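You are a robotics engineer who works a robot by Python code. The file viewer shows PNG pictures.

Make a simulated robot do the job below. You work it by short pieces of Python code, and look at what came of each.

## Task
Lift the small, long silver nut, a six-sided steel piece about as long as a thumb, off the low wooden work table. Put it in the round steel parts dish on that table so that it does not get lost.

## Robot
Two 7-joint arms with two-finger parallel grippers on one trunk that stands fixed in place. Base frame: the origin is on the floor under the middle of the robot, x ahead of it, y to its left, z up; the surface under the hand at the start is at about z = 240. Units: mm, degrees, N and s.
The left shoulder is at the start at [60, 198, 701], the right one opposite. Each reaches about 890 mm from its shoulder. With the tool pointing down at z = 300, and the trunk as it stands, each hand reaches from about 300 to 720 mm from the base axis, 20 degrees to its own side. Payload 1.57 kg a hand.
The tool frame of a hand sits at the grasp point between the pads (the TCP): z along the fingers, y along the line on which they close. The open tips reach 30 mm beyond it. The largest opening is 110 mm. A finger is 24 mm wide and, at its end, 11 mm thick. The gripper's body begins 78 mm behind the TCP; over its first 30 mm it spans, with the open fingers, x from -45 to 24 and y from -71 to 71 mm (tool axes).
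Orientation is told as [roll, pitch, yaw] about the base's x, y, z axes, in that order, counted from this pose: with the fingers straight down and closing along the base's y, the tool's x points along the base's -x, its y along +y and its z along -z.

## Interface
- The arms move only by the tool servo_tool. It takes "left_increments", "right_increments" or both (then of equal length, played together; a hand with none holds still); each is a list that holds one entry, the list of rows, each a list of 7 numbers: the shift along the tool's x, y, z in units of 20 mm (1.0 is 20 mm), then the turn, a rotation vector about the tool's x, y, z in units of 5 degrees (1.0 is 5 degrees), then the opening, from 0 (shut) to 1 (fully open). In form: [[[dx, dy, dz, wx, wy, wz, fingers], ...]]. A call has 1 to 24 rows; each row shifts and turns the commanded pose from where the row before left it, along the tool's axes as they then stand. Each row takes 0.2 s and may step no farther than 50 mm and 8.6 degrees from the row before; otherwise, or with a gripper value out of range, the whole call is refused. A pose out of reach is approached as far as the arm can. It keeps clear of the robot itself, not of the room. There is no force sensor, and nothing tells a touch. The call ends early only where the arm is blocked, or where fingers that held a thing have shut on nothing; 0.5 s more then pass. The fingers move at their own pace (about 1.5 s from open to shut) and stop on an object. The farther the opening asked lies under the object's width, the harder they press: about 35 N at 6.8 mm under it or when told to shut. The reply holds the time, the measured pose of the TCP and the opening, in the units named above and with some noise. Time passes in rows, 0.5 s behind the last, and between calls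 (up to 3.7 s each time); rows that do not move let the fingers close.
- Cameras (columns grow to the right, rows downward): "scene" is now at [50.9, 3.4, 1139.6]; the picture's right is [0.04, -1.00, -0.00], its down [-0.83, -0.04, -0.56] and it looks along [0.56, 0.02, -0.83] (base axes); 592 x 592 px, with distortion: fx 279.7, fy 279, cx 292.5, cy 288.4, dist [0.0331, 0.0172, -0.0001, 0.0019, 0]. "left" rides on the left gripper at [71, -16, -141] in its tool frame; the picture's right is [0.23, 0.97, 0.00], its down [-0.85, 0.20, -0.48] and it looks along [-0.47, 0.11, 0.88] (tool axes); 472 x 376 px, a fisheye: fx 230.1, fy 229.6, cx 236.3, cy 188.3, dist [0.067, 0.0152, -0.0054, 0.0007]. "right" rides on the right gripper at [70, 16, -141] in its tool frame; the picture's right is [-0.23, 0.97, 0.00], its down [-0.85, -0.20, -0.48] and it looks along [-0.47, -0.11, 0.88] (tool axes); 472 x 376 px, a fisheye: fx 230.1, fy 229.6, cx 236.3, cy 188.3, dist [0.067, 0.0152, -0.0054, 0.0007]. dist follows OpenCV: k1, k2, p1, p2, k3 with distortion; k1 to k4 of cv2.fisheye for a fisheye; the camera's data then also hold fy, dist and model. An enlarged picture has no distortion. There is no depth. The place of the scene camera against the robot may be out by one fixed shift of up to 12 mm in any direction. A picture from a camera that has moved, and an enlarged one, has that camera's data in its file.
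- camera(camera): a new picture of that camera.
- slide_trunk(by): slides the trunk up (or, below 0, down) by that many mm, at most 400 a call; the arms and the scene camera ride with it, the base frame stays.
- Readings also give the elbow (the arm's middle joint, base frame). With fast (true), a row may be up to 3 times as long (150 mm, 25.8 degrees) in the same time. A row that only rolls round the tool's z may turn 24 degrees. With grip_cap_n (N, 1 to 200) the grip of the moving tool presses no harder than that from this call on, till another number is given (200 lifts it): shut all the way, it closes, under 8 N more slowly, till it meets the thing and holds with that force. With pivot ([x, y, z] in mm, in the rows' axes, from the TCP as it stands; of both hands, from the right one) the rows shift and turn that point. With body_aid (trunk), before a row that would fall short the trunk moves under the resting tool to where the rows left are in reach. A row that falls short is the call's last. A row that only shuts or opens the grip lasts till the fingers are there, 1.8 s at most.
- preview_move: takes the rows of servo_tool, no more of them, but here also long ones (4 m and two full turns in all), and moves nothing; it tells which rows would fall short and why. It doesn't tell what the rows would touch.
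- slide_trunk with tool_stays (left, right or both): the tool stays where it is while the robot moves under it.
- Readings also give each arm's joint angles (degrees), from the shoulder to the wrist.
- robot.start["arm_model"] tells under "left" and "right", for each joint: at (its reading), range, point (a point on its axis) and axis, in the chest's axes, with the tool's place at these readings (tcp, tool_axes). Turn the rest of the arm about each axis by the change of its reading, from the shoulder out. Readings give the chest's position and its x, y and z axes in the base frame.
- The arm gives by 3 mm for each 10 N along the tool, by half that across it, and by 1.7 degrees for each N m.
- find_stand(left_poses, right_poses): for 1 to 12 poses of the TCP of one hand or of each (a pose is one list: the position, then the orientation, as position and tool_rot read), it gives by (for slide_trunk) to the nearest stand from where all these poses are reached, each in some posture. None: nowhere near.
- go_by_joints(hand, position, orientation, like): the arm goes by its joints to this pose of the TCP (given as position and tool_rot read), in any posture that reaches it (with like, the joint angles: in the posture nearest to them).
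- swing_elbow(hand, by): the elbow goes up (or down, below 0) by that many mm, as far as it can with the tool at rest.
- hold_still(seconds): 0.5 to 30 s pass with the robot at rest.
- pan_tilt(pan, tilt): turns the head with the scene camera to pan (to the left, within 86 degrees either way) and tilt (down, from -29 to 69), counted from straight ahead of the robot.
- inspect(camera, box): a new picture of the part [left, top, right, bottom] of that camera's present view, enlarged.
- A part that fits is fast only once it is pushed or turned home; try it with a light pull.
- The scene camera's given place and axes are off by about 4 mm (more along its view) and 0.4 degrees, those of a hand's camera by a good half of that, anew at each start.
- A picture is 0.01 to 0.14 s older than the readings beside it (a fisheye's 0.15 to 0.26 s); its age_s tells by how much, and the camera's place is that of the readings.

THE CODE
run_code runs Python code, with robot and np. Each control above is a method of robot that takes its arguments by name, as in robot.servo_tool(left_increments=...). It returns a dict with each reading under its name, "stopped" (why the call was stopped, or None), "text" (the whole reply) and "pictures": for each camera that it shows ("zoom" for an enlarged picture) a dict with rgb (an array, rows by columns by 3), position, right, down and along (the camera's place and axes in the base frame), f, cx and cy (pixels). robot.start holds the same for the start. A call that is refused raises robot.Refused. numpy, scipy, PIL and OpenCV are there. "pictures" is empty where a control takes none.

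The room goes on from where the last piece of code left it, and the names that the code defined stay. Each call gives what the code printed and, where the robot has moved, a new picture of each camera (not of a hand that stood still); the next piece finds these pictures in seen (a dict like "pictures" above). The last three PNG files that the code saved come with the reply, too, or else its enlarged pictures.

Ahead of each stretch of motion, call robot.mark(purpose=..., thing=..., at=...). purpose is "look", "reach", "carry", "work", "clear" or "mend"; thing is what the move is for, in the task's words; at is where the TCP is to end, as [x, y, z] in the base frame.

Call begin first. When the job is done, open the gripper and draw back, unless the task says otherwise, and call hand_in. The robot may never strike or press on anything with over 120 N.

Request:
begin()

```text
The code runs in /workdir/runs/start0.
time_s: 0.0
left_position: [518.8, 179.4, 495.1]
left_tool_rot: [-0.1, 0.1, 0.0]
left_grip_width: 109.9
left_joint angles: [-18.7, 33.8, -18.7, 102.4, -13.4, 47.1, 12.2]
left_elbow: [251.6, 232.1, 943.6]
right_position: [496.6, -180.3, 553.1]
right_tool_rot: [0.0, 0.1, 0.0]
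right_grip_width: 109.9
right_joint angles: [-18.8, 23.9, -14.4, 105.9, -17.6, 54.1, 16.3]
right_elbow: [210.9, -250.5, 966.4]
trunk travel left (down, up): [-149.0, 441.0]
chest position: [1.3, 0.1, 700.7]
chest axes: [[1.0, -0.0002, -0.0019], [0.0002, 1.0, 0.0], [0.0019, 0.0, 1.0]]
head pan, tilt: [2.5, 55.7]
at 0 s; pictures: scene, right, left
```

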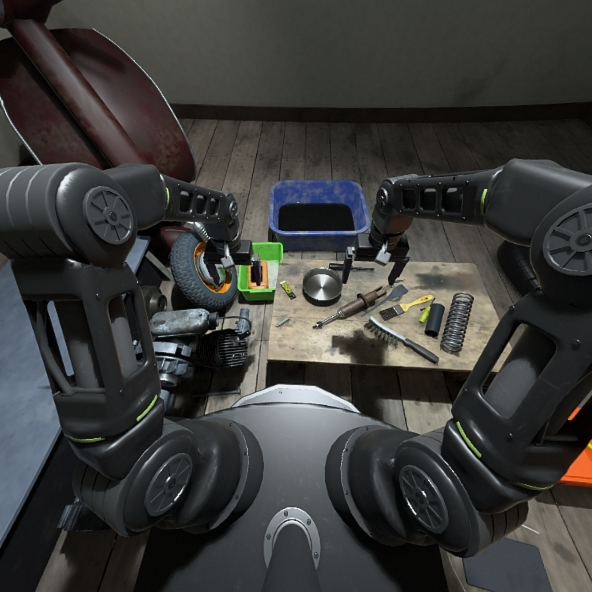

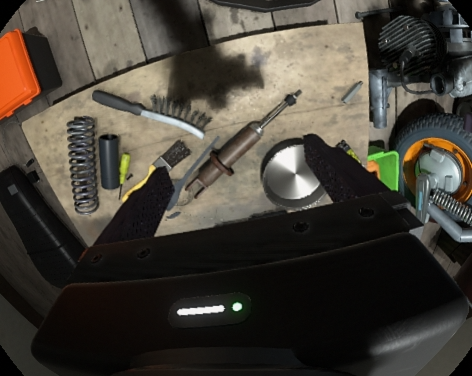

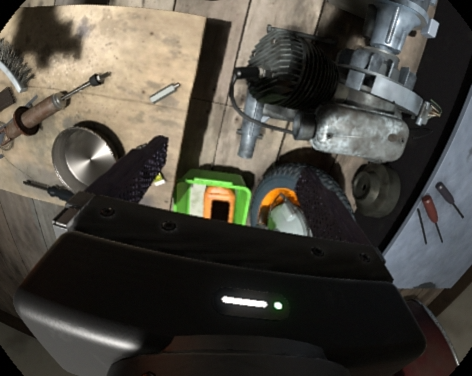

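```python
from PIL import Image
S=robot.start
for k,v in S['pictures'].items():
    print(k,{a:b for a,b in v.items() if a!='rgb'})
z1=robot.inspect(camera='scene',box=[255,250,365,360])
z2=robot.inspect(camera='left',box=[125,55,205,135])
z3=robot.inspect(camera='right',box=[315,55,390,130])
for z in (z1,z2,z3):
    print(z['text']); print({a:(b if a!='rgb' else b.shape) for a,b in z['pictures']['zoom'].items()})
```

```text
scene {'position': array([  50.9,    3.4, 1139.6]), 'right': array([ 4.350e-02, -9.991e-01, -1.000e-04]), 'down': array([-0.8267, -0.0359, -0.5615]), 'along': array([ 0.561 ,  0.0245, -0.8275]), 'f': 279.7, 'cx': 292.5, 'cy': 288.4, 'fy': 279.0, 'dist': array([ 0.0331,  0.0172, -0.0001,  0.0019,  0.    ]), 'model': 'radial', 'age_s': 0.019}
right {'position': array([ 425.6, -162.5,  694.5]), 'right': array([2.272e-01, 9.739e-01, 5.000e-04]), 'down': array([ 0.8553, -0.1997,  0.478 ]), 'along': array([ 0.4657, -0.1082, -0.8784]), 'f': 230.1, 'cx': 236.3, 'cy': 188.3, 'fy': 229.6, 'dist': array([ 0.067 ,  0.0152, -0.0054,  0.0007]), 'model': 'fisheye', 'age_s': 0.196}
left {'position': array([448.5, 164.4, 636.8]), 'right': array([-2.267e-01,  9.739e-01,  2.000e-04]), 'down': array([0.8557, 0.1991, 0.4777]), 'along': array([ 0.4653,  0.1085, -0.8785]), 'f': 230.1, 'cx': 236.3, 'cy': 188.3, 'fy': 229.6, 'dist': array([ 0.067 ,  0.0152, -0.0054,  0.0007]), 'model': 'fisheye', 'age_s': 0.156}
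5.38 times; it has an f, cx and cy of its own
{'position': array([  50.9,    3.4, 1139.6]), 'right': array([ 4.350e-02, -9.991e-01, -1.000e-04]), 'down': array([-0.8267, -0.0359, -0.5615]), 'along': array([ 0.561 ,  0.0245, -0.8275]), 'f': 1504.1, 'cx': 202.4, 'cy': 206.7, 'age_s': 0.019, 'rgb': (592, 592, 3)}
4.59 times; it has an f, cx and cy of its own
{'position': array([448.5, 164.4, 636.8]), 'right': array([-2.267e-01,  9.739e-01,  2.000e-04]), 'down': array([0.8557, 0.1991, 0.4777]), 'along': array([ 0.4653,  0.1085, -0.8785]), 'f': 1055.2, 'cx': 609.6, 'cy': 721.4, 'age_s': 0.156, 'rgb': (472, 472, 3)}
4.25 times; it has an f, cx and cy of its own
{'position': array([ 425.6, -162.5,  694.5]), 'right': array([2.272e-01, 9.739e-01, 5.000e-04]), 'down': array([ 0.8553, -0.1997,  0.478 ]), 'along': array([ 0.4657, -0.1082, -0.8784]), 'f': 977.1, 'cx': -351.5, 'cy': 724.2, 'age_s': 0.196, 'rgb': (472, 472, 3)}
at 0 s; pictures: 002_zoom.png, 003_zoom.png, 004_zoom.png
```

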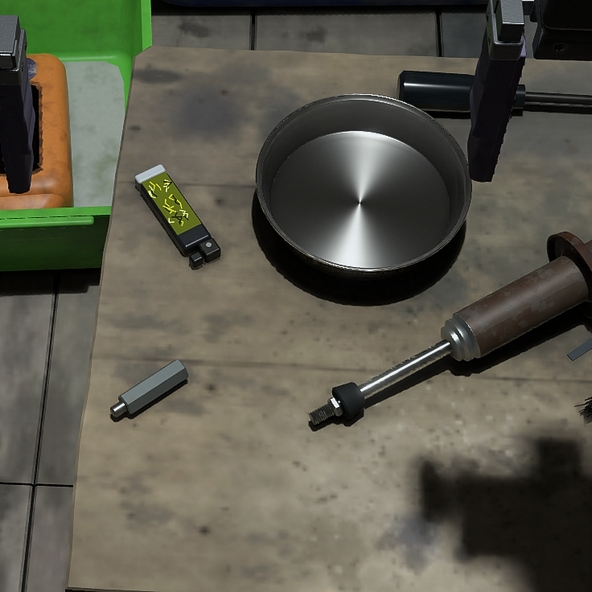

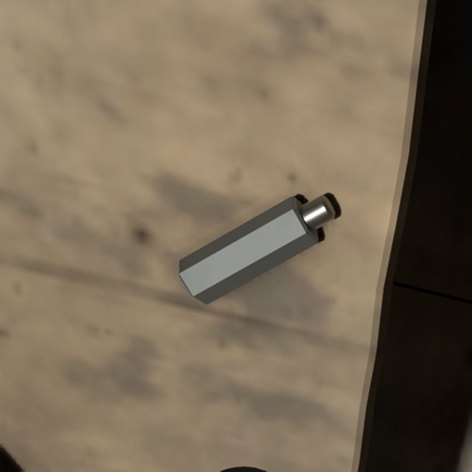

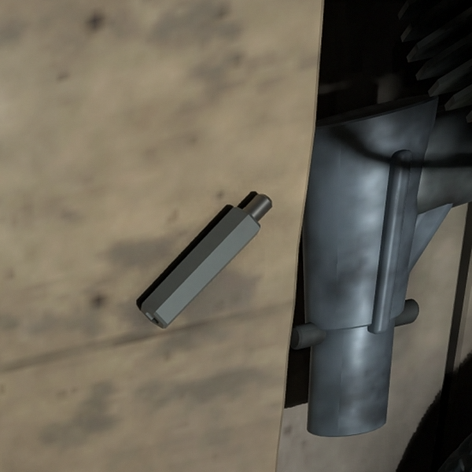

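```python
import cv2
def ray(p,u,v):
    fy=p.get('fy',p['f'])
    if 'dist' in p and p.get('model') in('fisheye','radial'):
        K=np.array([[p['f'],0,p['cx']],[0,fy,p['cy']],[0,0,1]])
        pt=np.array([[[u,v]]],float)
        if p['model']=='fisheye': x,y=cv2.fisheye.undistortPoints(pt,K,np.array(p['dist'],float)).ravel()
        else: x,y=cv2.undistortPoints(pt,K,np.array(p['dist'],float)).ravel()
    else: x,y=(u-p['cx'])/p['f'],(v-p['cy'])/fy
    d=x*np.array(p['right'])+y*np.array(p['down'])+np.array(p['along'])
    return np.array(p['position'],float),d/np.linalg.norm(d)
def tri(rs):
    A=np.zeros((3,3));b=np.zeros(3)
    for o,d in rs:
        M=np.eye(3)-np.outer(d,d);A+=M;b+=M@o
    X=np.linalg.solve(A,b)
    return X,[round(float(np.linalg.norm(np.cross(X-o,d))),1) for o,d in rs]
def onz(r,z):
    o,d=r;return o+d*(z-o[2])/d[2]
Z1,Z2,Z3=[z['pictures']['zoom'] for z in(z1,z2,z3)]
for name,pts in dict(stud=[(114,412),(331,206),(267,199)],far=[(183,369),(189,287),(150,318)],mid=[(153,387),(250,252),(200,267)]).items():
    rs=[ray(p,*q) for p,q in zip((Z1,Z2,Z3),pts)]
    print(name,tri(rs),tri(rs[1:]),[onz(r,247).round(1) for r in rs])
# knot
rs=[ray(Z2,141,235),ray(Z3,98,300)];print('knot',tri(rs))
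z4=robot.inspect(camera='scene',box=[360,255,500,380])
z5=robot.inspect(camera='left',box=[40,110,140,210])
z6=robot.inspect(camera='right',box=[245,125,345,225])
```

```text
stud (array([485.75728834,  79.10976568, 252.42543778]), [2.4, 0.3, 2.3]) (array([485.07453938,  78.82353075, 249.58606748]), [0.8, 0.8]) [array([490.8,  80.7, 247. ]), array([486.1,  78.2, 247. ]), array([484.7,  80.2, 247. ])]
far (array([521.02625916,  35.04003562, 250.52809805]), [2.4, 0.7, 2.4]) (array([520.66608771,  34.0183544 , 248.83612907]), [1.2, 1.2]) [array([524.5,  37.1, 247. ]), array([522.2,  33.3, 247. ]), array([519.8,  34.8, 247. ])]
mid (array([505.50586701,  54.40497461, 251.78249788]), [2.5, 0.1, 2.6]) (array([504.94147124,  53.69124819, 249.3101387 ]), [1.0, 1.0]) [array([510.2,  56.3, 247. ]), array([506.3,  52.9, 247. ]), array([504.3,  54.8, 247. ])]
knot (array([509.27247309,  15.1906811 , 242.26565318]), [0.8, 0.8])
at 0 s; pictures: 005_zoom.png, 006_zoom.png, 007_zoom.png
```

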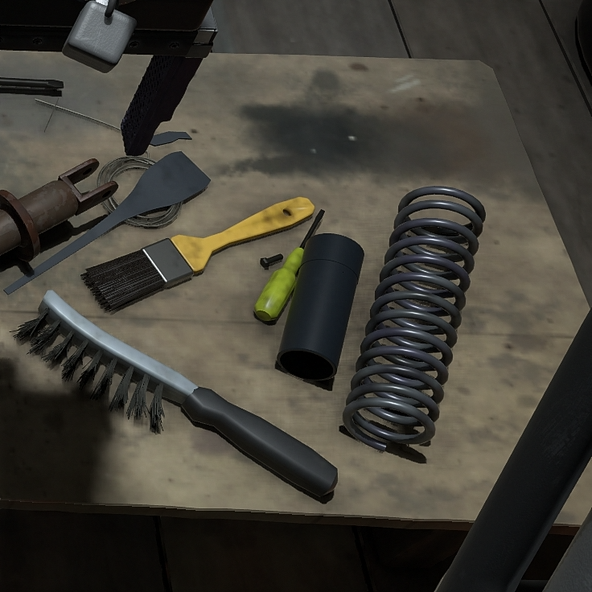

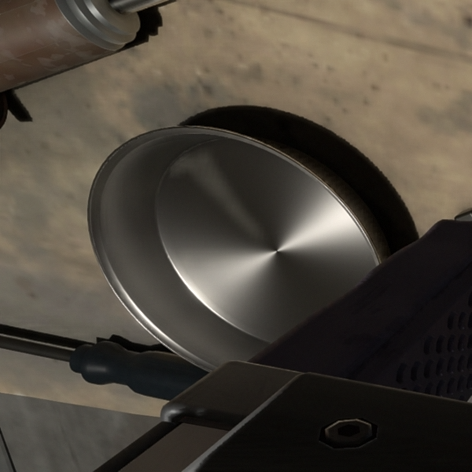

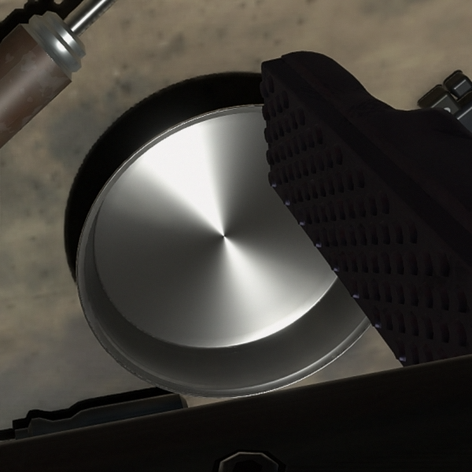

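```python
Z5,Z6=[z['pictures']['zoom'] for z in(z5,z6)]
rs=[ray(Z1,360,202),ray(Z5,277,251),ray(Z6,224,236)]
print('dish floor centre',tri(rs),tri(rs[1:]))
from scipy.optimize import least_squares
rim=[(Z5,[(88,215),(110,158),(180,126),(270,148),(340,205),(378,258),(110,287),(160,342)]),(Z6,[(77,262),(100,190),(160,128),(240,104),(100,338),(160,386),(230,397),(310,372),(360,330)])]
rimS=[(Z1,[(256,182),(360,95),(471,185),(365,271),(285,122),(440,122),(290,247)])]
for R in (rim,rim+rimS):
    def f(x): return [np.linalg.norm(onz(ray(p,*q),x[2])[:2]-x[:2])-x[3] for p,qs in R for q in qs]
    r=least_squares(f,[620,-70,275,65]);print(r.x.round(1),np.round(r.fun,1))
# nut outline in left zoom
for q in [(179,261),(294,196),(318,239),(206,304),(179,274),(293,209),(306,232),(193,296)]:
    print(q,onz(ray(Z2,*q),249).round(1),onz(ray(Z2,*q),256).round(1))
z7=robot.inspect(camera='left',box=[140,68,190,118])
z8=robot.inspect(camera='right',box=[328,68,378,118])
print(robot.start['arm_model']['left'])
```

```text
dish floor centre (array([654.72046946, -83.22034553, 255.96600381]), [3.6, 1.7, 2.1]) (array([654.23146984, -84.2088154 , 253.24944612]), [0.0, 0.0])
[653.9 -85.1 282.4  74.3] [-0.8 -1.6 -0.2 -0.5 -2.2  0.5  0.3  0.6 -0.4  0.6  2.6  1.5 -1.3  0.
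  1.   0.4 -0.6]
[655.  -84.1 283.1  74.9] [-0.8 -0.9  0.6  0.  -2.2 -0.2 -0.5 -0.9  0.4  1.7  3.7  2.2 -1.5 -1.2
 -1.  -2.2 -3.2  1.6  4.4 -2.  -4.2  2.5  3.6  0.1]
(179, 261) [514.3  30.3 249. ] [513.1  32.8 256. ]
(294, 196) [485.7  66.5 249. ] [485.   68.2 256. ]
(318, 239) [496.8  75.4 249. ] [496.  77. 256.]
(206, 304) [526.1  39.9 249. ] [524.7  42.1 256. ]
(179, 274) [518.4  30.5 249. ] [517.2  32.9 256. ]
(293, 209) [489.6  66.5 249. ] [488.9  68.3 256. ]
(306, 232) [495.6  71.3 249. ] [494.8  73.  256. ]
(193, 296) [524.5  35.4 249. ] [523.1  37.7 256. ]
{'at': [-18.72, 33.75, -18.67, 102.38, -13.42, 47.07, 12.23], 'range': [[-129.0, 129.0], [-84.0, 118.0], [-147.0, 147.0], [2.0, 147.0], [-164.0, 164.0], [-81.0, 81.0], [-172.0, 172.0]], 'point': [[58.9, 143.5, -150.2], [58.7, 198.4, 0.3], [107.1, 209.3, 78.3], [250.9, 229.9, 241.6], [352.9, 216.3, 194.6], [516.3, 181.0, 39.9], [516.5, 181.0, -30.1]], 'axis': [[-0.0018, 0.3429, 0.9394], [0.3215, 0.8897, -0.3242], [-0.5246, -0.1177, -0.8432], [0.0523, 0.9841, -0.1698], [-0.7175, 0.1553, 0.6791], [0.212, 0.9773, 0.0005], [-0.0028, 0.0001, 1.0]], 'slides': [False, False, False, False, False, False, False], 'tcp': [517.0, 181.0, -203.1], 'tool_axes': [[-1.0, 0.0002, -0.0028], [0.0002, 1.0, -0.0001], [0.0028, -0.0001, -1.0]]}
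at 0 s; pictures: 008_zoom.png, 009_zoom.png
```

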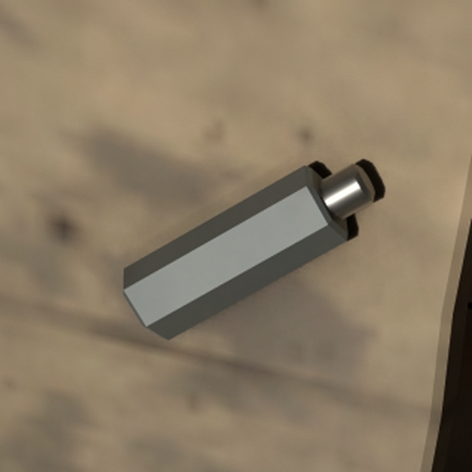

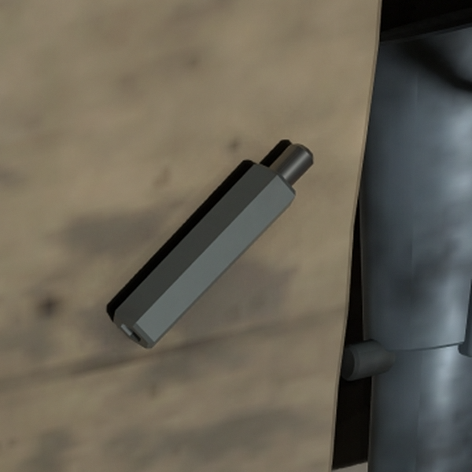

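```python
from scipy.spatial.transform import Rotation as Rot, Slerp
R0=np.diag([-1.,1,-1])
def Rm(rpy): return Rot.from_euler('xyz',rpy,degrees=True).as_matrix()@R0
def rows_from(p,R,poses):
    rows=[];p=np.array(p,float)
    for q,Q,g in poses:
        q=np.array(q,float)
        d=R.T@(q-p)/20;w=Rot.from_matrix(R.T@Q).as_rotvec(degrees=True)/5
        rows.append([*map(float,d),*map(float,w),float(g)]);p,R=q,Q
    return rows
p0=np.array(S['left_position']);Rs=Rm(S['left_tool_rot'])
for yaw2 in(-51.5,-30):
    poses=[([505.5,53.5,335],Rm([0,0,-51.5]),.4),([505.5,53.5,274],Rm([0,0,-51.5]),.4),([505.5,53.5,350],Rm([0,0,-51.5]),.4),([654,-84,350],Rm([0,0,yaw2]),.4),([654,-84,286],Rm([0,0,yaw2]),.4)]
    print(robot.preview_move(left_increments=[rows_from(p0,Rs,poses)])['text'])
print(robot.find_stand(left_poses=[[505.5,53.5,274,0,0,-51.5],[654,-84,350,0,0,-51.5],[654,-84,286,0,0,-51.5]])['text'])
```

```text
left hand would fall short: row 4, 5 (row 4: the arm is stretched; short by 20.0 mm and 0.0 degrees; no clear posture reaches the last pose from here; it does with the tool turned by [-3.0, -30.0, 0.0] degrees about the base axes; with body_aid the robot looks for a place from which the rows are in reach)
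left hand would fall short: row 4, 5 (row 4: the arm is stretched; short by 20.0 mm and 2.0 degrees; no clear posture reaches the last pose from here; it does with the tool turned by [-15.0, -26.0, 0.0] degrees about the base axes; with body_aid the robot looks for a place from which the rows are in reach)
by: None
at 0 s; pictures: scene
```

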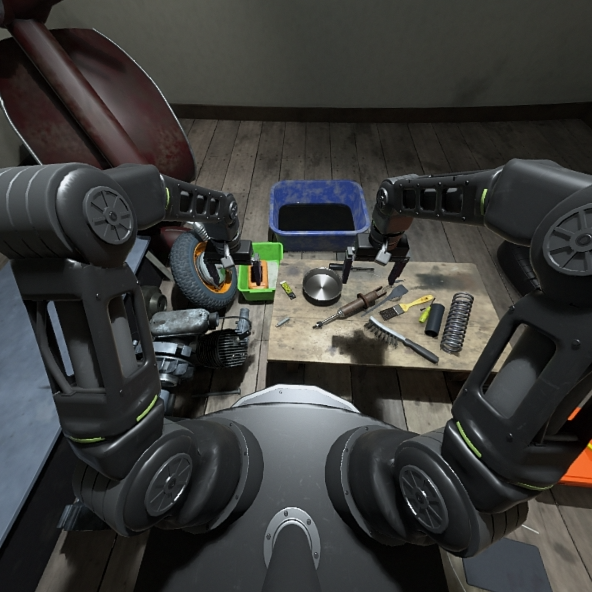

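```python
for lean,xy in((8,[645,-77]),(10,[645,-77]),(12,[648,-79]),(15,[654,-84])):
    poses=[([505.5,53.5,335],Rm([0,0,-51.5]),.4),([505.5,53.5,274],Rm([0,0,-51.5]),.4),([505.5,53.5,350],Rm([0,0,-51.5]),.14),([*xy,350],Rm([0,-lean,-40]),.14),([*xy,288],Rm([0,-lean,-40]),.14)]
    print(lean,xy,robot.preview_move(left_increments=[rows_from(p0,Rs,poses)])['text'])
poses=[([505.5,53.5,335],Rm([0,0,-51.5]),.4),([505.5,53.5,274],Rm([0,0,-51.5]),.4),([505.5,53.5,350],Rm([0,0,-51.5]),.14),([654,-84,350],Rm([0,0,-40]),.14),([654,-84,288],Rm([0,0,-40]),.14)]
print('right',robot.preview_move(right_increments=[rows_from(S['right_position'],Rm(S['right_tool_rot']),poses)])['text'])
z9=robot.inspect(camera='scene',box=[190,190,430,330])
```

```text
8 [645, -77] every row is in reach
10 [645, -77] every row is in reach
12 [648, -79] every row is in reach
15 [654, -84] every row is in reach
right every row is in reach
at 0 s; pictures: scene, 019_zoom.png
```

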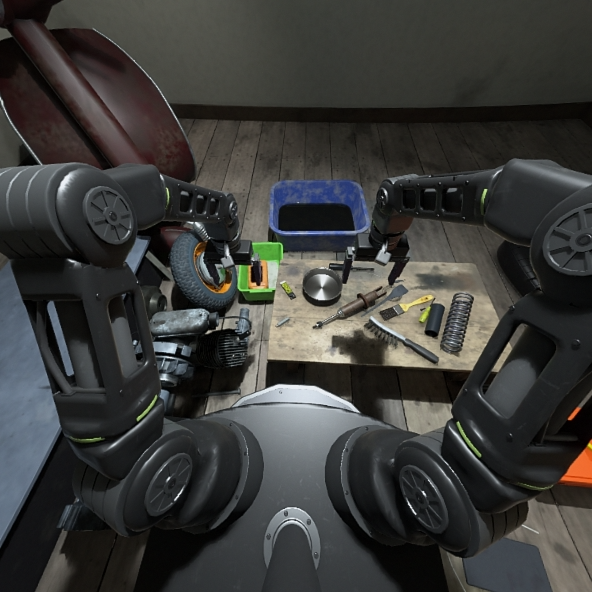

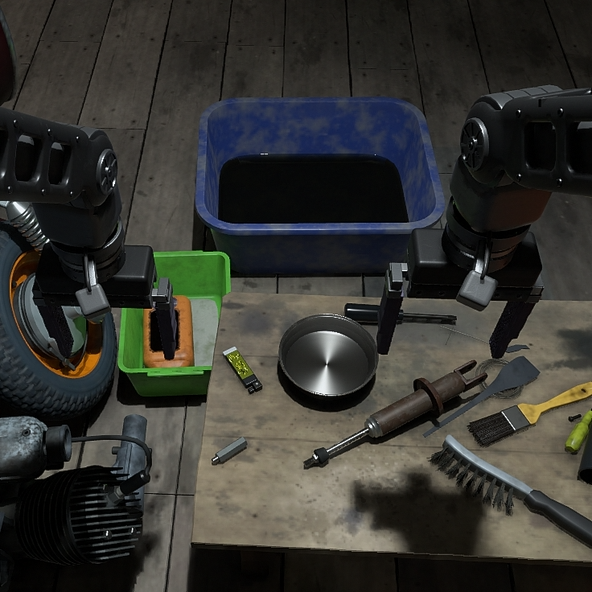

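```python
def ease(t): return t*t*(3-2*t)
def bez(P,t):
    P=[np.array(x,float) for x in P]
    while len(P)>1: P=[a*(1-t)+b*t for a,b in zip(P,P[1:])]
    return P[0]
def curve(P,Ra,Rb,ga,gb,n):
    sl=Slerp([0,1],Rot.from_matrix([Ra,Rb]))
    return [(bez(P,s),sl(s).as_matrix(),ga+(gb-ga)*s) for s in [ease((i+1)/n) for i in range(n)]]
pre=np.array([505.5,53.5,320]);Rg=Rm([0,0,-51.5])
poses=curve([p0,[507,65,440],pre],Rs,Rg,1,.4,11)
rows=rows_from(p0,Rs,poses)
print(np.round(rows,2))
robot.mark(purpose='reach',thing='long silver nut',at=pre.tolist())
r1=robot.servo_tool(left_increments=[rows]);print(r1['text'])
```

```text
[[ 0.03 -0.26  0.13 -0.   -0.    0.24  0.99]
 [ 0.06 -0.69  0.38 -0.   -0.    0.66  0.95]
 [ 0.02 -0.96  0.61 -0.   -0.    0.98  0.89]
 [-0.07 -1.06  0.84 -0.   -0.    1.21  0.82]
 [-0.17 -1.    1.04 -0.   -0.    1.35  0.74]
 [-0.24 -0.83  1.19 -0.   -0.    1.4   0.66]
 [-0.26 -0.6   1.27 -0.   -0.    1.35  0.58]
 [-0.21 -0.37  1.23 -0.   -0.    1.21  0.51]
 [-0.14 -0.2   1.06 -0.   -0.    0.98  0.45]
 [-0.07 -0.08  0.74 -0.   -0.    0.66  0.41]
 [-0.02 -0.02  0.28 -0.   -0.    0.24  0.4 ]]
time_s: 3.3
left_position: [505.2, 54.7, 319.8]
left_tool_rot: [0.0, 0.2, -51.3]
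left_grip_width: 45.9
left_joint angles: [-17.2, 61.7, -7.2, 95.4, -26.8, 30.7, -13.8]
left_elbow: [336.4, 159.8, 832.6]
right_position: [496.2, -180.5, 553.3]
right_tool_rot: [0.0, 0.1, 0.0]
right_grip_width: 109.9
right_joint angles: [-18.8, 23.9, -14.4, 106.0, -17.6, 54.1, 16.3]
right_elbow: [210.9, -250.5, 966.4]
left joints allow a turn about the tool's z of: [180.0, -250.0]
trunk travel left (down, up): [-149.0, 441.0]
chest position: [1.3, -0.2, 700.7]
chest axes: [[1.0, 0.0, -0.002], [0.0, 1.0, 0.0004], [0.002, -0.0004, 1.0]]
head pan, tilt: [2.5, 55.7]
at 3 s; pictures: scene, left
```

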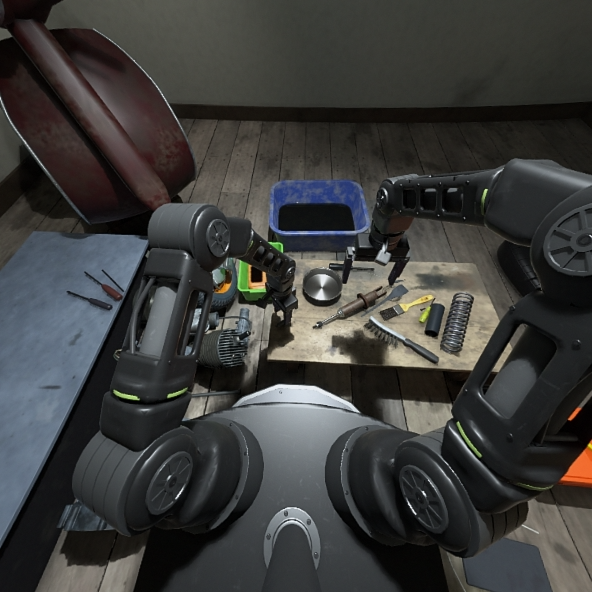

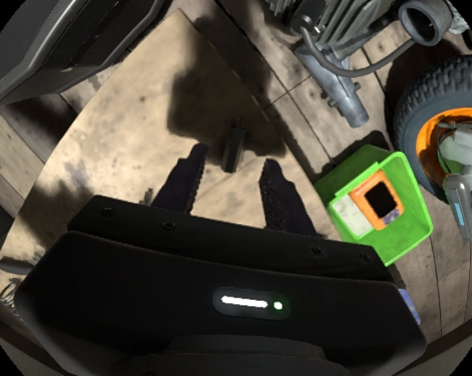

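```python
za=robot.inspect(camera='left',box=[185,100,285,200]);ZA=za['pictures']['zoom']
print({a:b for a,b in ZA.items() if a!='rgb'})
def save(p,name,g=.55,s=2):
    im=(255*(p['rgb']/255.)**g).astype(np.uint8);Image.fromarray(im).resize((im.shape[1]*s,im.shape[0]*s),Image.LANCZOS).save(name)
save(ZA,'a.png')
Z7,Z8=z7['pictures']['zoom'],z8['pictures']['zoom']
save(Z7,'b.png',.8);save(Z8,'c.png',.7)
```

```text
{'position': array([447.2,  98.8, 461.3]), 'right': array([ 6.176e-01,  7.865e-01, -1.000e-04]), 'down': array([ 0.6918, -0.5432,  0.4757]), 'along': array([ 0.374 , -0.2939, -0.8796]), 'f': 1029.8, 'cx': 242.3, 'cy': 418.2, 'age_s': 0.161}
at 3 s; pictures: a.png, b.png, c.png
```

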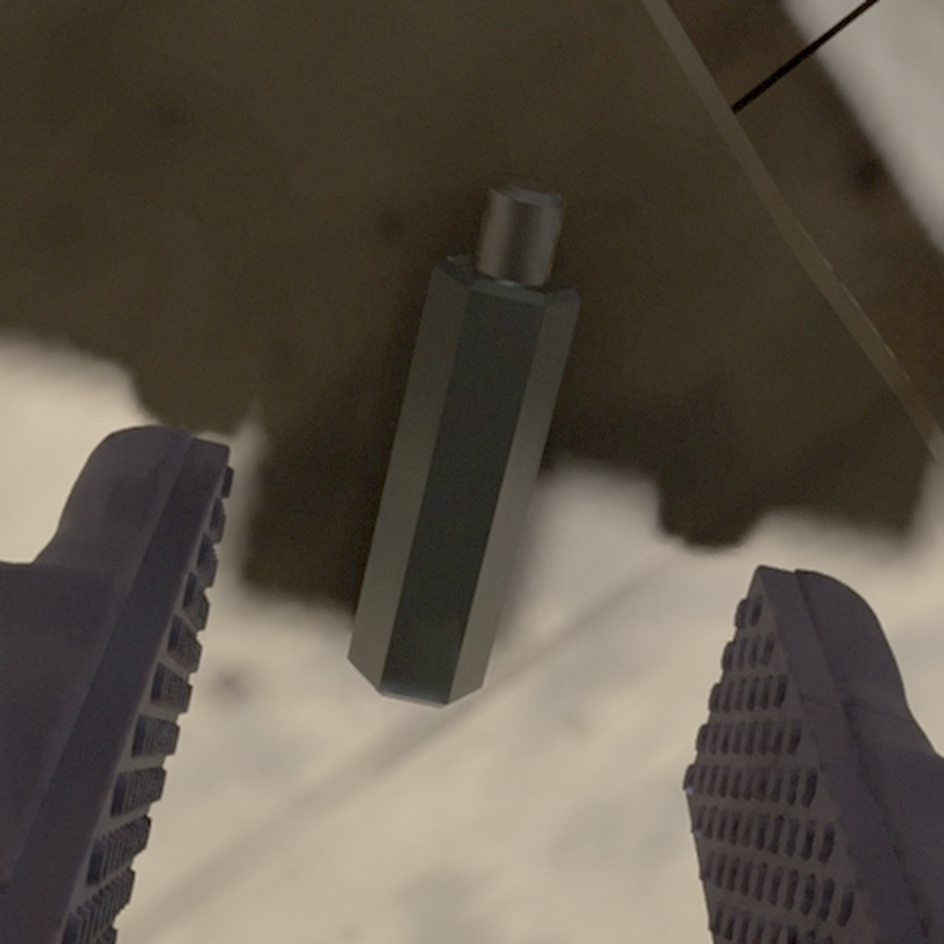

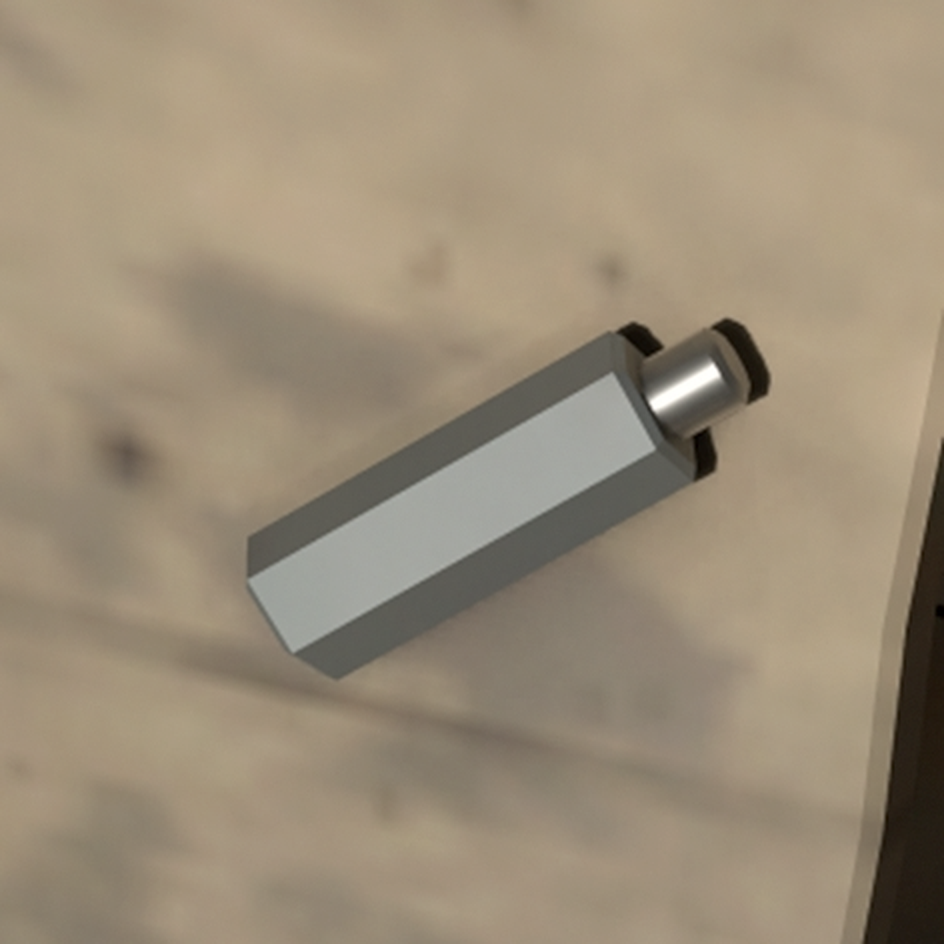

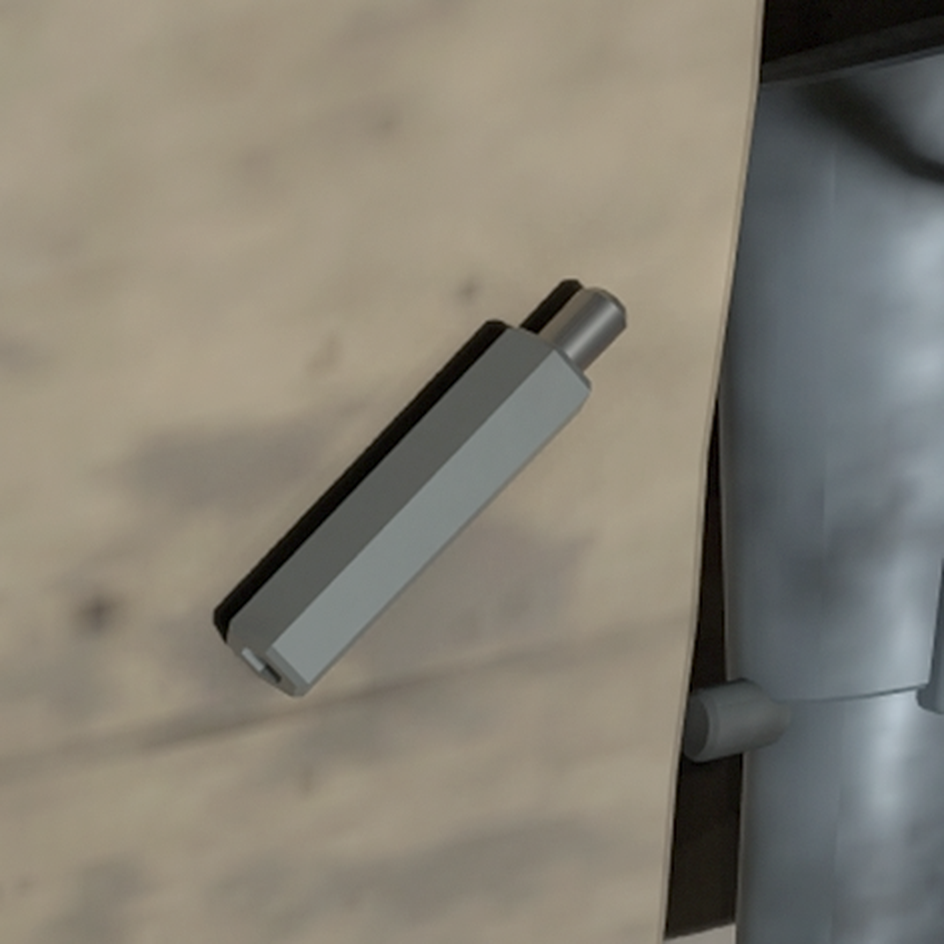

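```python
def h(q): return ((q[0]+.5)/2-.5,(q[1]+.5)/2-.5)
C={'n1':[(471,289),(612,372),(553,350)],'n2':[(546,307),(656,448),(587,391)],'f1':[(381,686),(249,582),(273,646)],'f2':[(449,700),(293,653),(308,686)],'spot':[(391,224),(611,270),(469,290)],'knot':[(228,683),(125,457),(96,611)]}
for k,v in C.items():
    rs=[ray(p,*h(q)) for p,q in zip((ZA,Z7,Z8),v)]
    a,e=tri(rs);b,e2=tri([rs[0],rs[2]])
    print(k,a.round(1),e,b.round(1),e2,onz(rs[0],255 if k[0] in'nf' else 242).round(1))
# scale check: height at which the length matches between the two left views
for z in(250,253,256,259):
    print(z,[round(np.linalg.norm(onz(ray(p,*h(C[a][i])),z)-onz(ray(p,*h(C[b][i])),z)),2) for a,b in(('n1','f1'),('n2','f2')) for i,p in enumerate((ZA,Z7))])
for q in[(229,447),(758,567)]: print('tip',onz(ray(ZA,*h(q)),289.8).round(1))
```

```text
n1 [487.1  67.8 256.2] [2.1, 1.8, 0.3] [486.   67.4 257.2] [1.1, 1.1] [485.3  67.1 255. ]
n2 [493.1  72.6 255.8] [2.1, 1.8, 0.4] [492.   72.2 256.9] [1.1, 1.1] [491.3  71.9 255. ]
f1 [515.5  32.9 255.3] [2.4, 1.8, 0.7] [514.4  32.8 255.7] [1.5, 1.5] [513.1  32.5 255. ]
f2 [521.6  37.6 255.1] [2.5, 1.7, 0.9] [520.6  37.6 255.5] [1.7, 1.7] [519.   37.3 255. ]
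spot [479.   63.4 243.1] [2.0, 1.8, 0.3] [478.   63.  244.2] [1.0, 1.0] [477.2  62.7 242. ]
knot [508.3  14.8 241.8] [2.2, 2.0, 0.4] [507.1  14.7 242.4] [1.2, 1.2] [506.   14.6 242. ]
250 [np.float64(45.44), np.float64(45.6), np.float64(45.34), np.float64(45.75)]
253 [np.float64(44.79), np.float64(45.25), np.float64(44.7), np.float64(45.4)]
256 [np.float64(44.15), np.float64(44.89), np.float64(44.06), np.float64(45.04)]
259 [np.float64(43.5), np.float64(44.54), np.float64(43.41), np.float64(44.69)]
tip [476.6  47.7 289.8]
tip [513.7  77.2 289.8]
at 3 s; pictures: none, as the robot has not moved
```

```python
gp=np.array([504.8,53.6,272.5])
robot.mark(purpose='reach',thing='long silver nut',at=gp.tolist())
r2=robot.servo_tool(left_increments=[rows_from(pre,Rg,curve([pre,gp],Rg,Rg,.4,.32,6))]);print(r2['text'])
zb=robot.inspect(camera='left',box=[185,110,285,210]);ZB=zb['pictures']['zoom'];save(ZB,'a.png')
zc=robot.inspect(camera='scene',box=[250,285,320,355]);save(zc['pictures']['zoom'],'b.png',.6,1)
```

```text
time_s: 4.9
left_position: [505.4, 55.3, 272.5]
left_tool_rot: [0.2, 0.2, -51.3]
left_grip_width: 35.6
left_joint angles: [-16.1, 68.9, -8.3, 91.4, -27.5, 27.1, -13.3]
left_elbow: [348.0, 154.4, 802.9]
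right_position: [496.2, -180.6, 553.3]
right_tool_rot: [0.0, 0.1, 0.0]
right_grip_width: 109.9
right_joint angles: [-18.9, 23.8, -14.4, 106.0, -17.6, 54.1, 16.3]
right_elbow: [210.9, -250.5, 966.4]
left joints allow a turn about the tool's z of: [180.0, -250.0]
trunk travel left (down, up): [-149.0, 441.0]
chest position: [1.4, -0.2, 700.7]
chest axes: [[1.0, 0.0, -0.0021], [0.0, 1.0, 0.0004], [0.0021, -0.0004, 1.0]]
head pan, tilt: [2.5, 55.7]
at 5 s; pictures: scene, left, a.png, b.png
```

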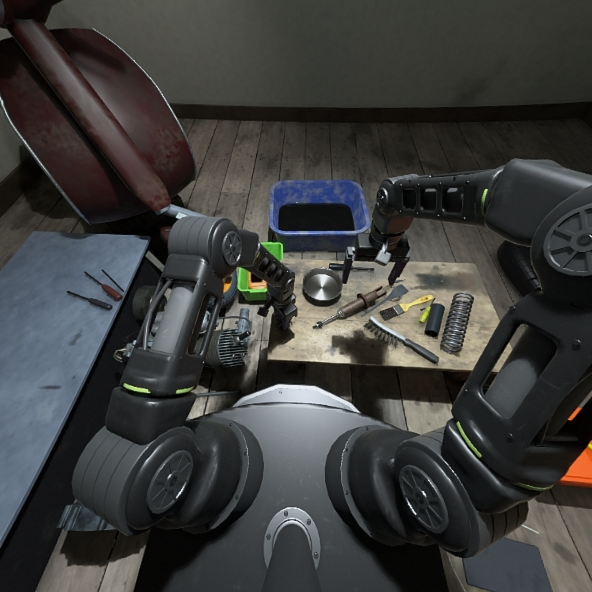

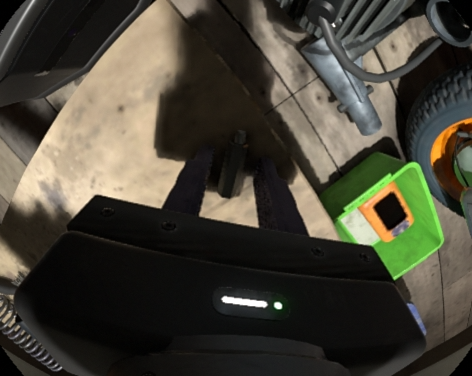

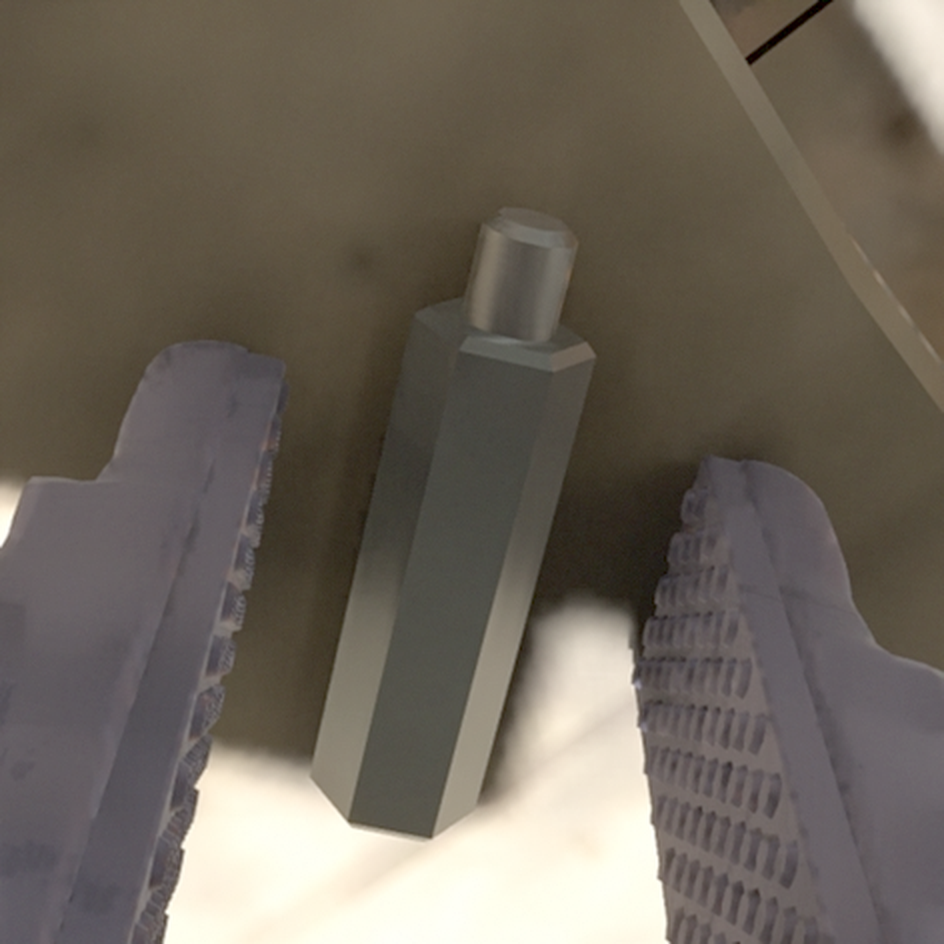

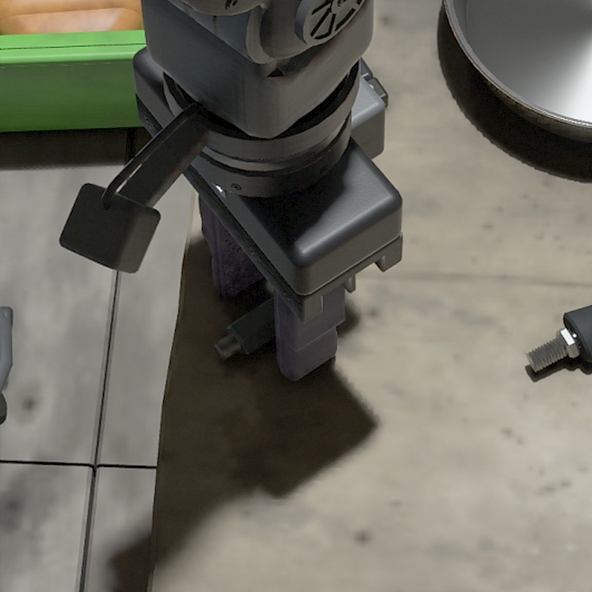

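```python
B={'n1':(459,351),'n2':(553,371),'f1':(349,821),'f2':(434,838),'spot':(359,260)}
for k,q in B.items():
    print(k,tri([ray(ZA,*h(C[k][0])),ray(ZB,*h(q))]))
for z in(247,250,253,256,259):
    print(z,[(round(float(np.linalg.norm(onz(ray(ZA,*h(C[a][0])),z)-onz(ray(ZA,*h(C[b][0])),z))),2),round(float(np.linalg.norm(onz(ray(ZB,*h(B[a])),z)-onz(ray(ZB,*h(B[b])),z))),2)) for a,b in(('n1','f1'),('n2','f2'))])
for z in(236,239,242,245):
    print(z,np.linalg.norm(onz(ray(ZA,*h((165,116))),z)-onz(ray(ZA,*h((868,172))),z)),np.linalg.norm(onz(ray(ZB,*h((84,130))),z)-onz(ray(ZB,*h((903,128))),z)))
```

```text
n1 (array([484.44983359,  68.6980633 , 261.95348348]), [0.7, 0.7])
n2 (array([490.14497847,  73.32563221, 262.05059122]), [0.6, 0.6])
f1 (array([513.54577825,  33.09554297, 255.19575647]), [0.7, 0.7])
f2 (array([518.92251631,  38.38811282, 256.64354069]), [0.8, 0.8])
spot (array([477.25079004,  63.88732702, 246.1553979 ]), [0.8, 0.8])
247 [(46.08, 46.2), (45.99, 46.32)]
250 [(45.44, 45.37), (45.34, 45.48)]
253 [(44.79, 44.53), (44.7, 44.65)]
256 [(44.15, 43.7), (44.06, 43.81)]
259 [(43.5, 42.86), (43.41, 42.97)]
236 74.22980485062969 68.45008485606428
239 73.24139200308463 67.28991392630049
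242 72.25297915553963 66.12974299653668
245 71.26456630799466 64.96957206677288
at 5 s; pictures: none, as the robot has not moved
```

```python
gp2=gp+[-.5,-.5,-1]
robot.mark(purpose='reach',thing='long silver nut',at=gp2.tolist())
r3=robot.servo_tool(left_increments=[rows_from(gp,Rg,[(gp2,Rg,.25)])+[[0,0,0,0,0,0,0]]],grip_cap_n=22);print(r3['text'])
zb2=robot.inspect(camera='left',box=[185,110,285,210]);save(zb2['pictures']['zoom'],'a.png')
```

```text
time_s: 6.4
left_position: [505.3, 55.2, 271.8]
left_tool_rot: [-0.1, 0.1, -51.2]
left_grip_width: 14.4
left_joint angles: [-15.7, 68.9, -8.0, 91.3, -27.4, 27.1, -13.6]
left_elbow: [348.9, 154.0, 799.0]
right_position: [496.2, -180.6, 553.3]
right_tool_rot: [0.0, 0.1, 0.0]
right_grip_width: 109.9
right_joint angles: [-18.9, 23.8, -14.4, 106.0, -17.6, 54.1, 16.3]
right_elbow: [210.9, -250.5, 966.4]
left joints allow a turn about the tool's z of: [180.0, -250.0]
trunk travel left (down, up): [-149.0, 441.0]
chest position: [1.4, -0.2, 700.7]
chest axes: [[1.0, 0.0, -0.0021], [0.0, 1.0, 0.0004], [0.0021, -0.0004, 1.0]]
head pan, tilt: [2.5, 55.7]
at 6 s; pictures: scene, left, a.png
```

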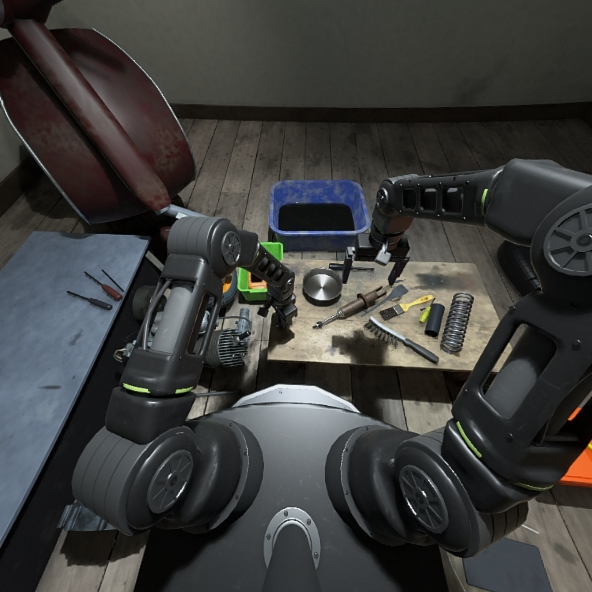

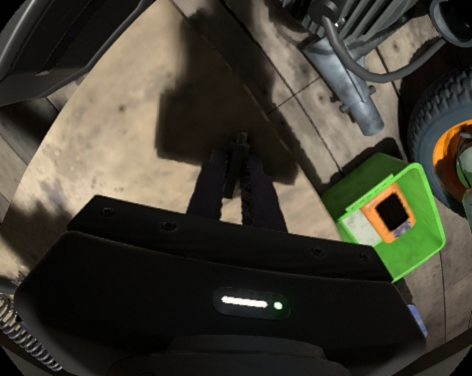

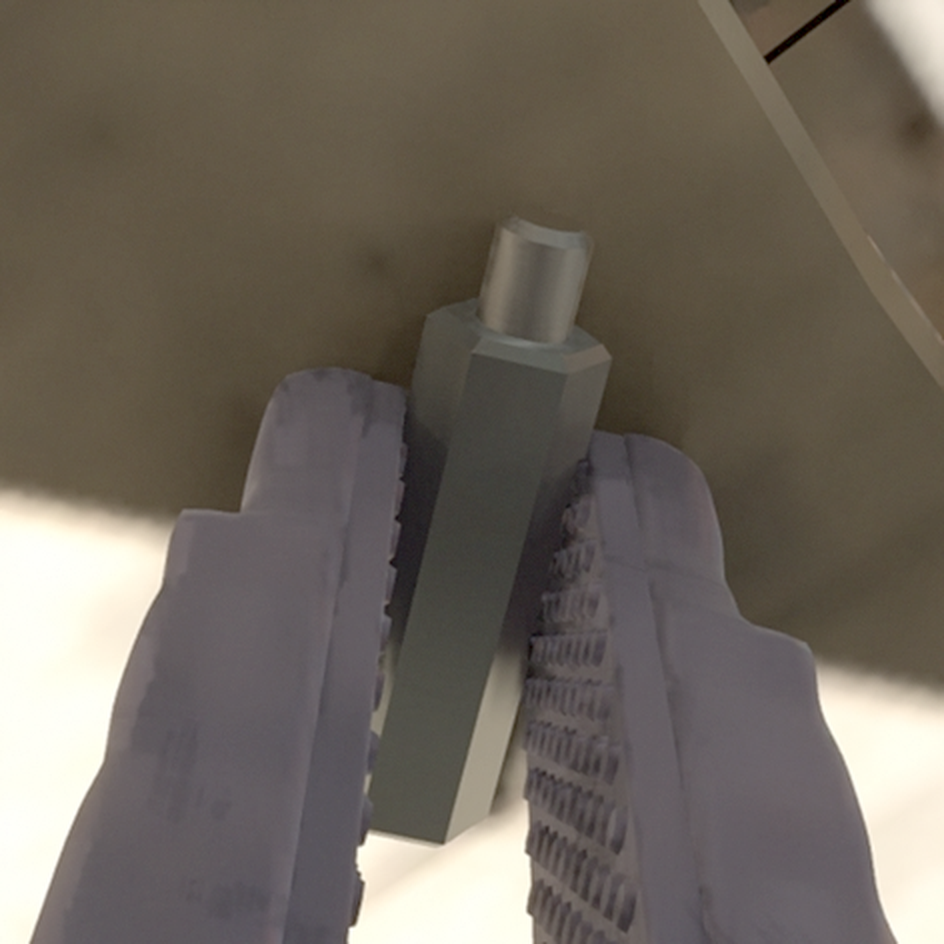

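```python
ab=np.array([644.,-77,332]);Rd=Rm([0,-9,-42])
P=[gp2,gp2+[0,0,120],[600,-35,385],ab]
sl=Slerp([0,1],Rot.from_matrix([Rg,Rd]));n=15
poses=[(bez(P,s),sl(ease(s)).as_matrix(),0) for s in [ease((i+1)/n) for i in range(n)]]
print(np.round([p[0] for p in poses]))
rows=rows_from(gp2,Rg,poses)
pv=robot.preview_move(left_increments=[rows_from(gp2,Rg,poses+[([644,-77,284],Rd,0)])])['text'];print(pv)
if 'every row' in pv:
    robot.mark(purpose='carry',thing='long silver nut',at=ab.tolist())
    r4=robot.servo_tool(left_increments=[rows]);print(r4['text'])
    zd=robot.inspect(camera='left',box=[135,50,345,260]);ZD=zd['pictures']['zoom'];save(ZD,'a.png',.7)
    ze=robot.inspect(camera='scene',box=[280,240,360,320]);ZE=ze['pictures']['zoom'];save(ZE,'b.png',.7,1)
```

```text
[[504.  53. 276.]
 [505.  52. 288.]
 [507.  50. 305.]
 [512.  46. 323.]
 [521.  38. 341.]
 [533.  26. 355.]
 [549.  12. 364.]
 [567.  -5. 368.]
 [585. -21. 367.]
 [602. -37. 362.]
 [617. -51. 355.]
 [629. -63. 347.]
 [637. -71. 339.]
 [642. -75. 334.]
 [644. -77. 332.]]
every row is in reach
time_s: 9.8
left_position: [645.4, -74.7, 333.0]
left_tool_rot: [0.2, -9.2, -41.9]
left_grip_width: 14.4
left_joint angles: [-19.5, 85.3, -1.2, 45.8, -19.4, 48.5, -10.8]
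left_elbow: [351.2, 97.3, 729.4]
right_position: [496.2, -180.7, 553.3]
right_tool_rot: [0.0, 0.1, 0.0]
right_grip_width: 109.9
right_joint angles: [-18.9, 23.8, -14.4, 106.0, -17.6, 54.1, 16.3]
right_elbow: [212.9, -252.0, 969.3]
left joints allow a turn about the tool's z of: [170.0, -200.0]
trunk travel left (down, up): [-149.0, 441.0]
chest position: [1.5, -0.4, 700.8]
chest axes: [[1.0, 0.0, -0.0023], [0.0, 1.0, 0.0007], [0.0023, -0.0007, 1.0]]
head pan, tilt: [2.5, 55.7]
at 10 s; pictures: scene, left, a.png, b.png
```

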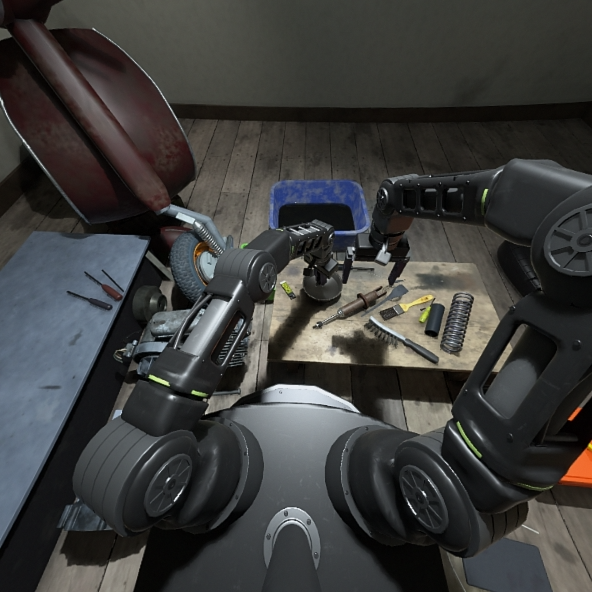

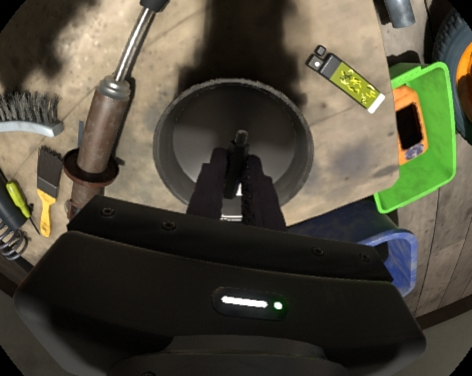

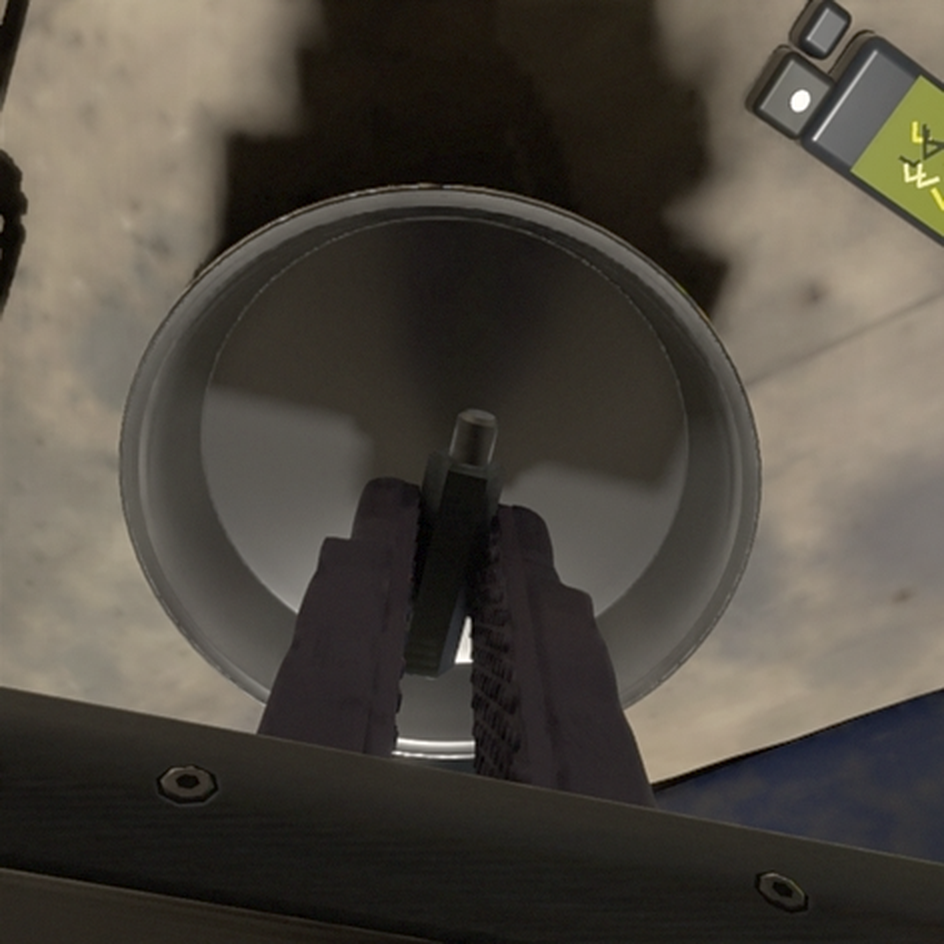

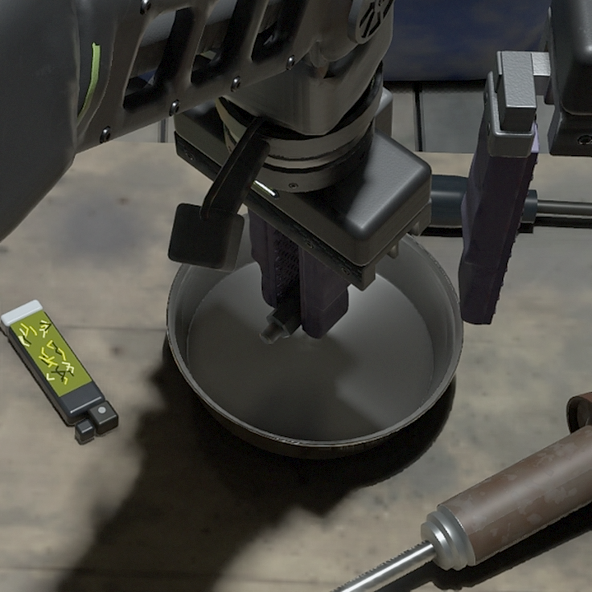

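```python
fl=[(ZD,[h(q) for q in[(201,430),(240,315),(330,240),(440,217),(570,250),(660,345),(688,445),(660,550),(605,614),(240,555),(290,607)]]),(Z5,[(156,205),(165,255),(200,302),(250,336),(175,157)]),(Z6,[(94,240),(115,298),(170,340),(225,348),(285,328),(330,283),(120,165)])]
def f(x): return [np.linalg.norm(onz(ray(p,*q),x[2])[:2]-x[:2])-x[3] for p,qs in fl for q in qs]
r=least_squares(f,[650,-80,255,60]);print(r.x.round(1),np.round(r.fun,1))
for lean,xy in((5,[638,-72]),(6,[640,-74]),(7,[642,-75])):
    print(lean,robot.preview_move(left_increments=[rows_from(ab,Rd,curve([ab,[*xy,284]],Rd,Rm([0,-lean,-42]),0,0,6))])['text'])
```

```text
[654.4 -85.4 254.6  62.3] [ 0.4  0.  -0.1 -0.5 -0.4 -1.1 -0.5  0.1  0.9  0.3  0.1 -1.2 -0.3 -0.3
  0.3  0.6  0.2 -2.4 -1.1  1.2  1.5 -0.1  2.5]
5 every row is in reach
6 every row is in reach
7 every row is in reach
at 10 s; pictures: scene
```

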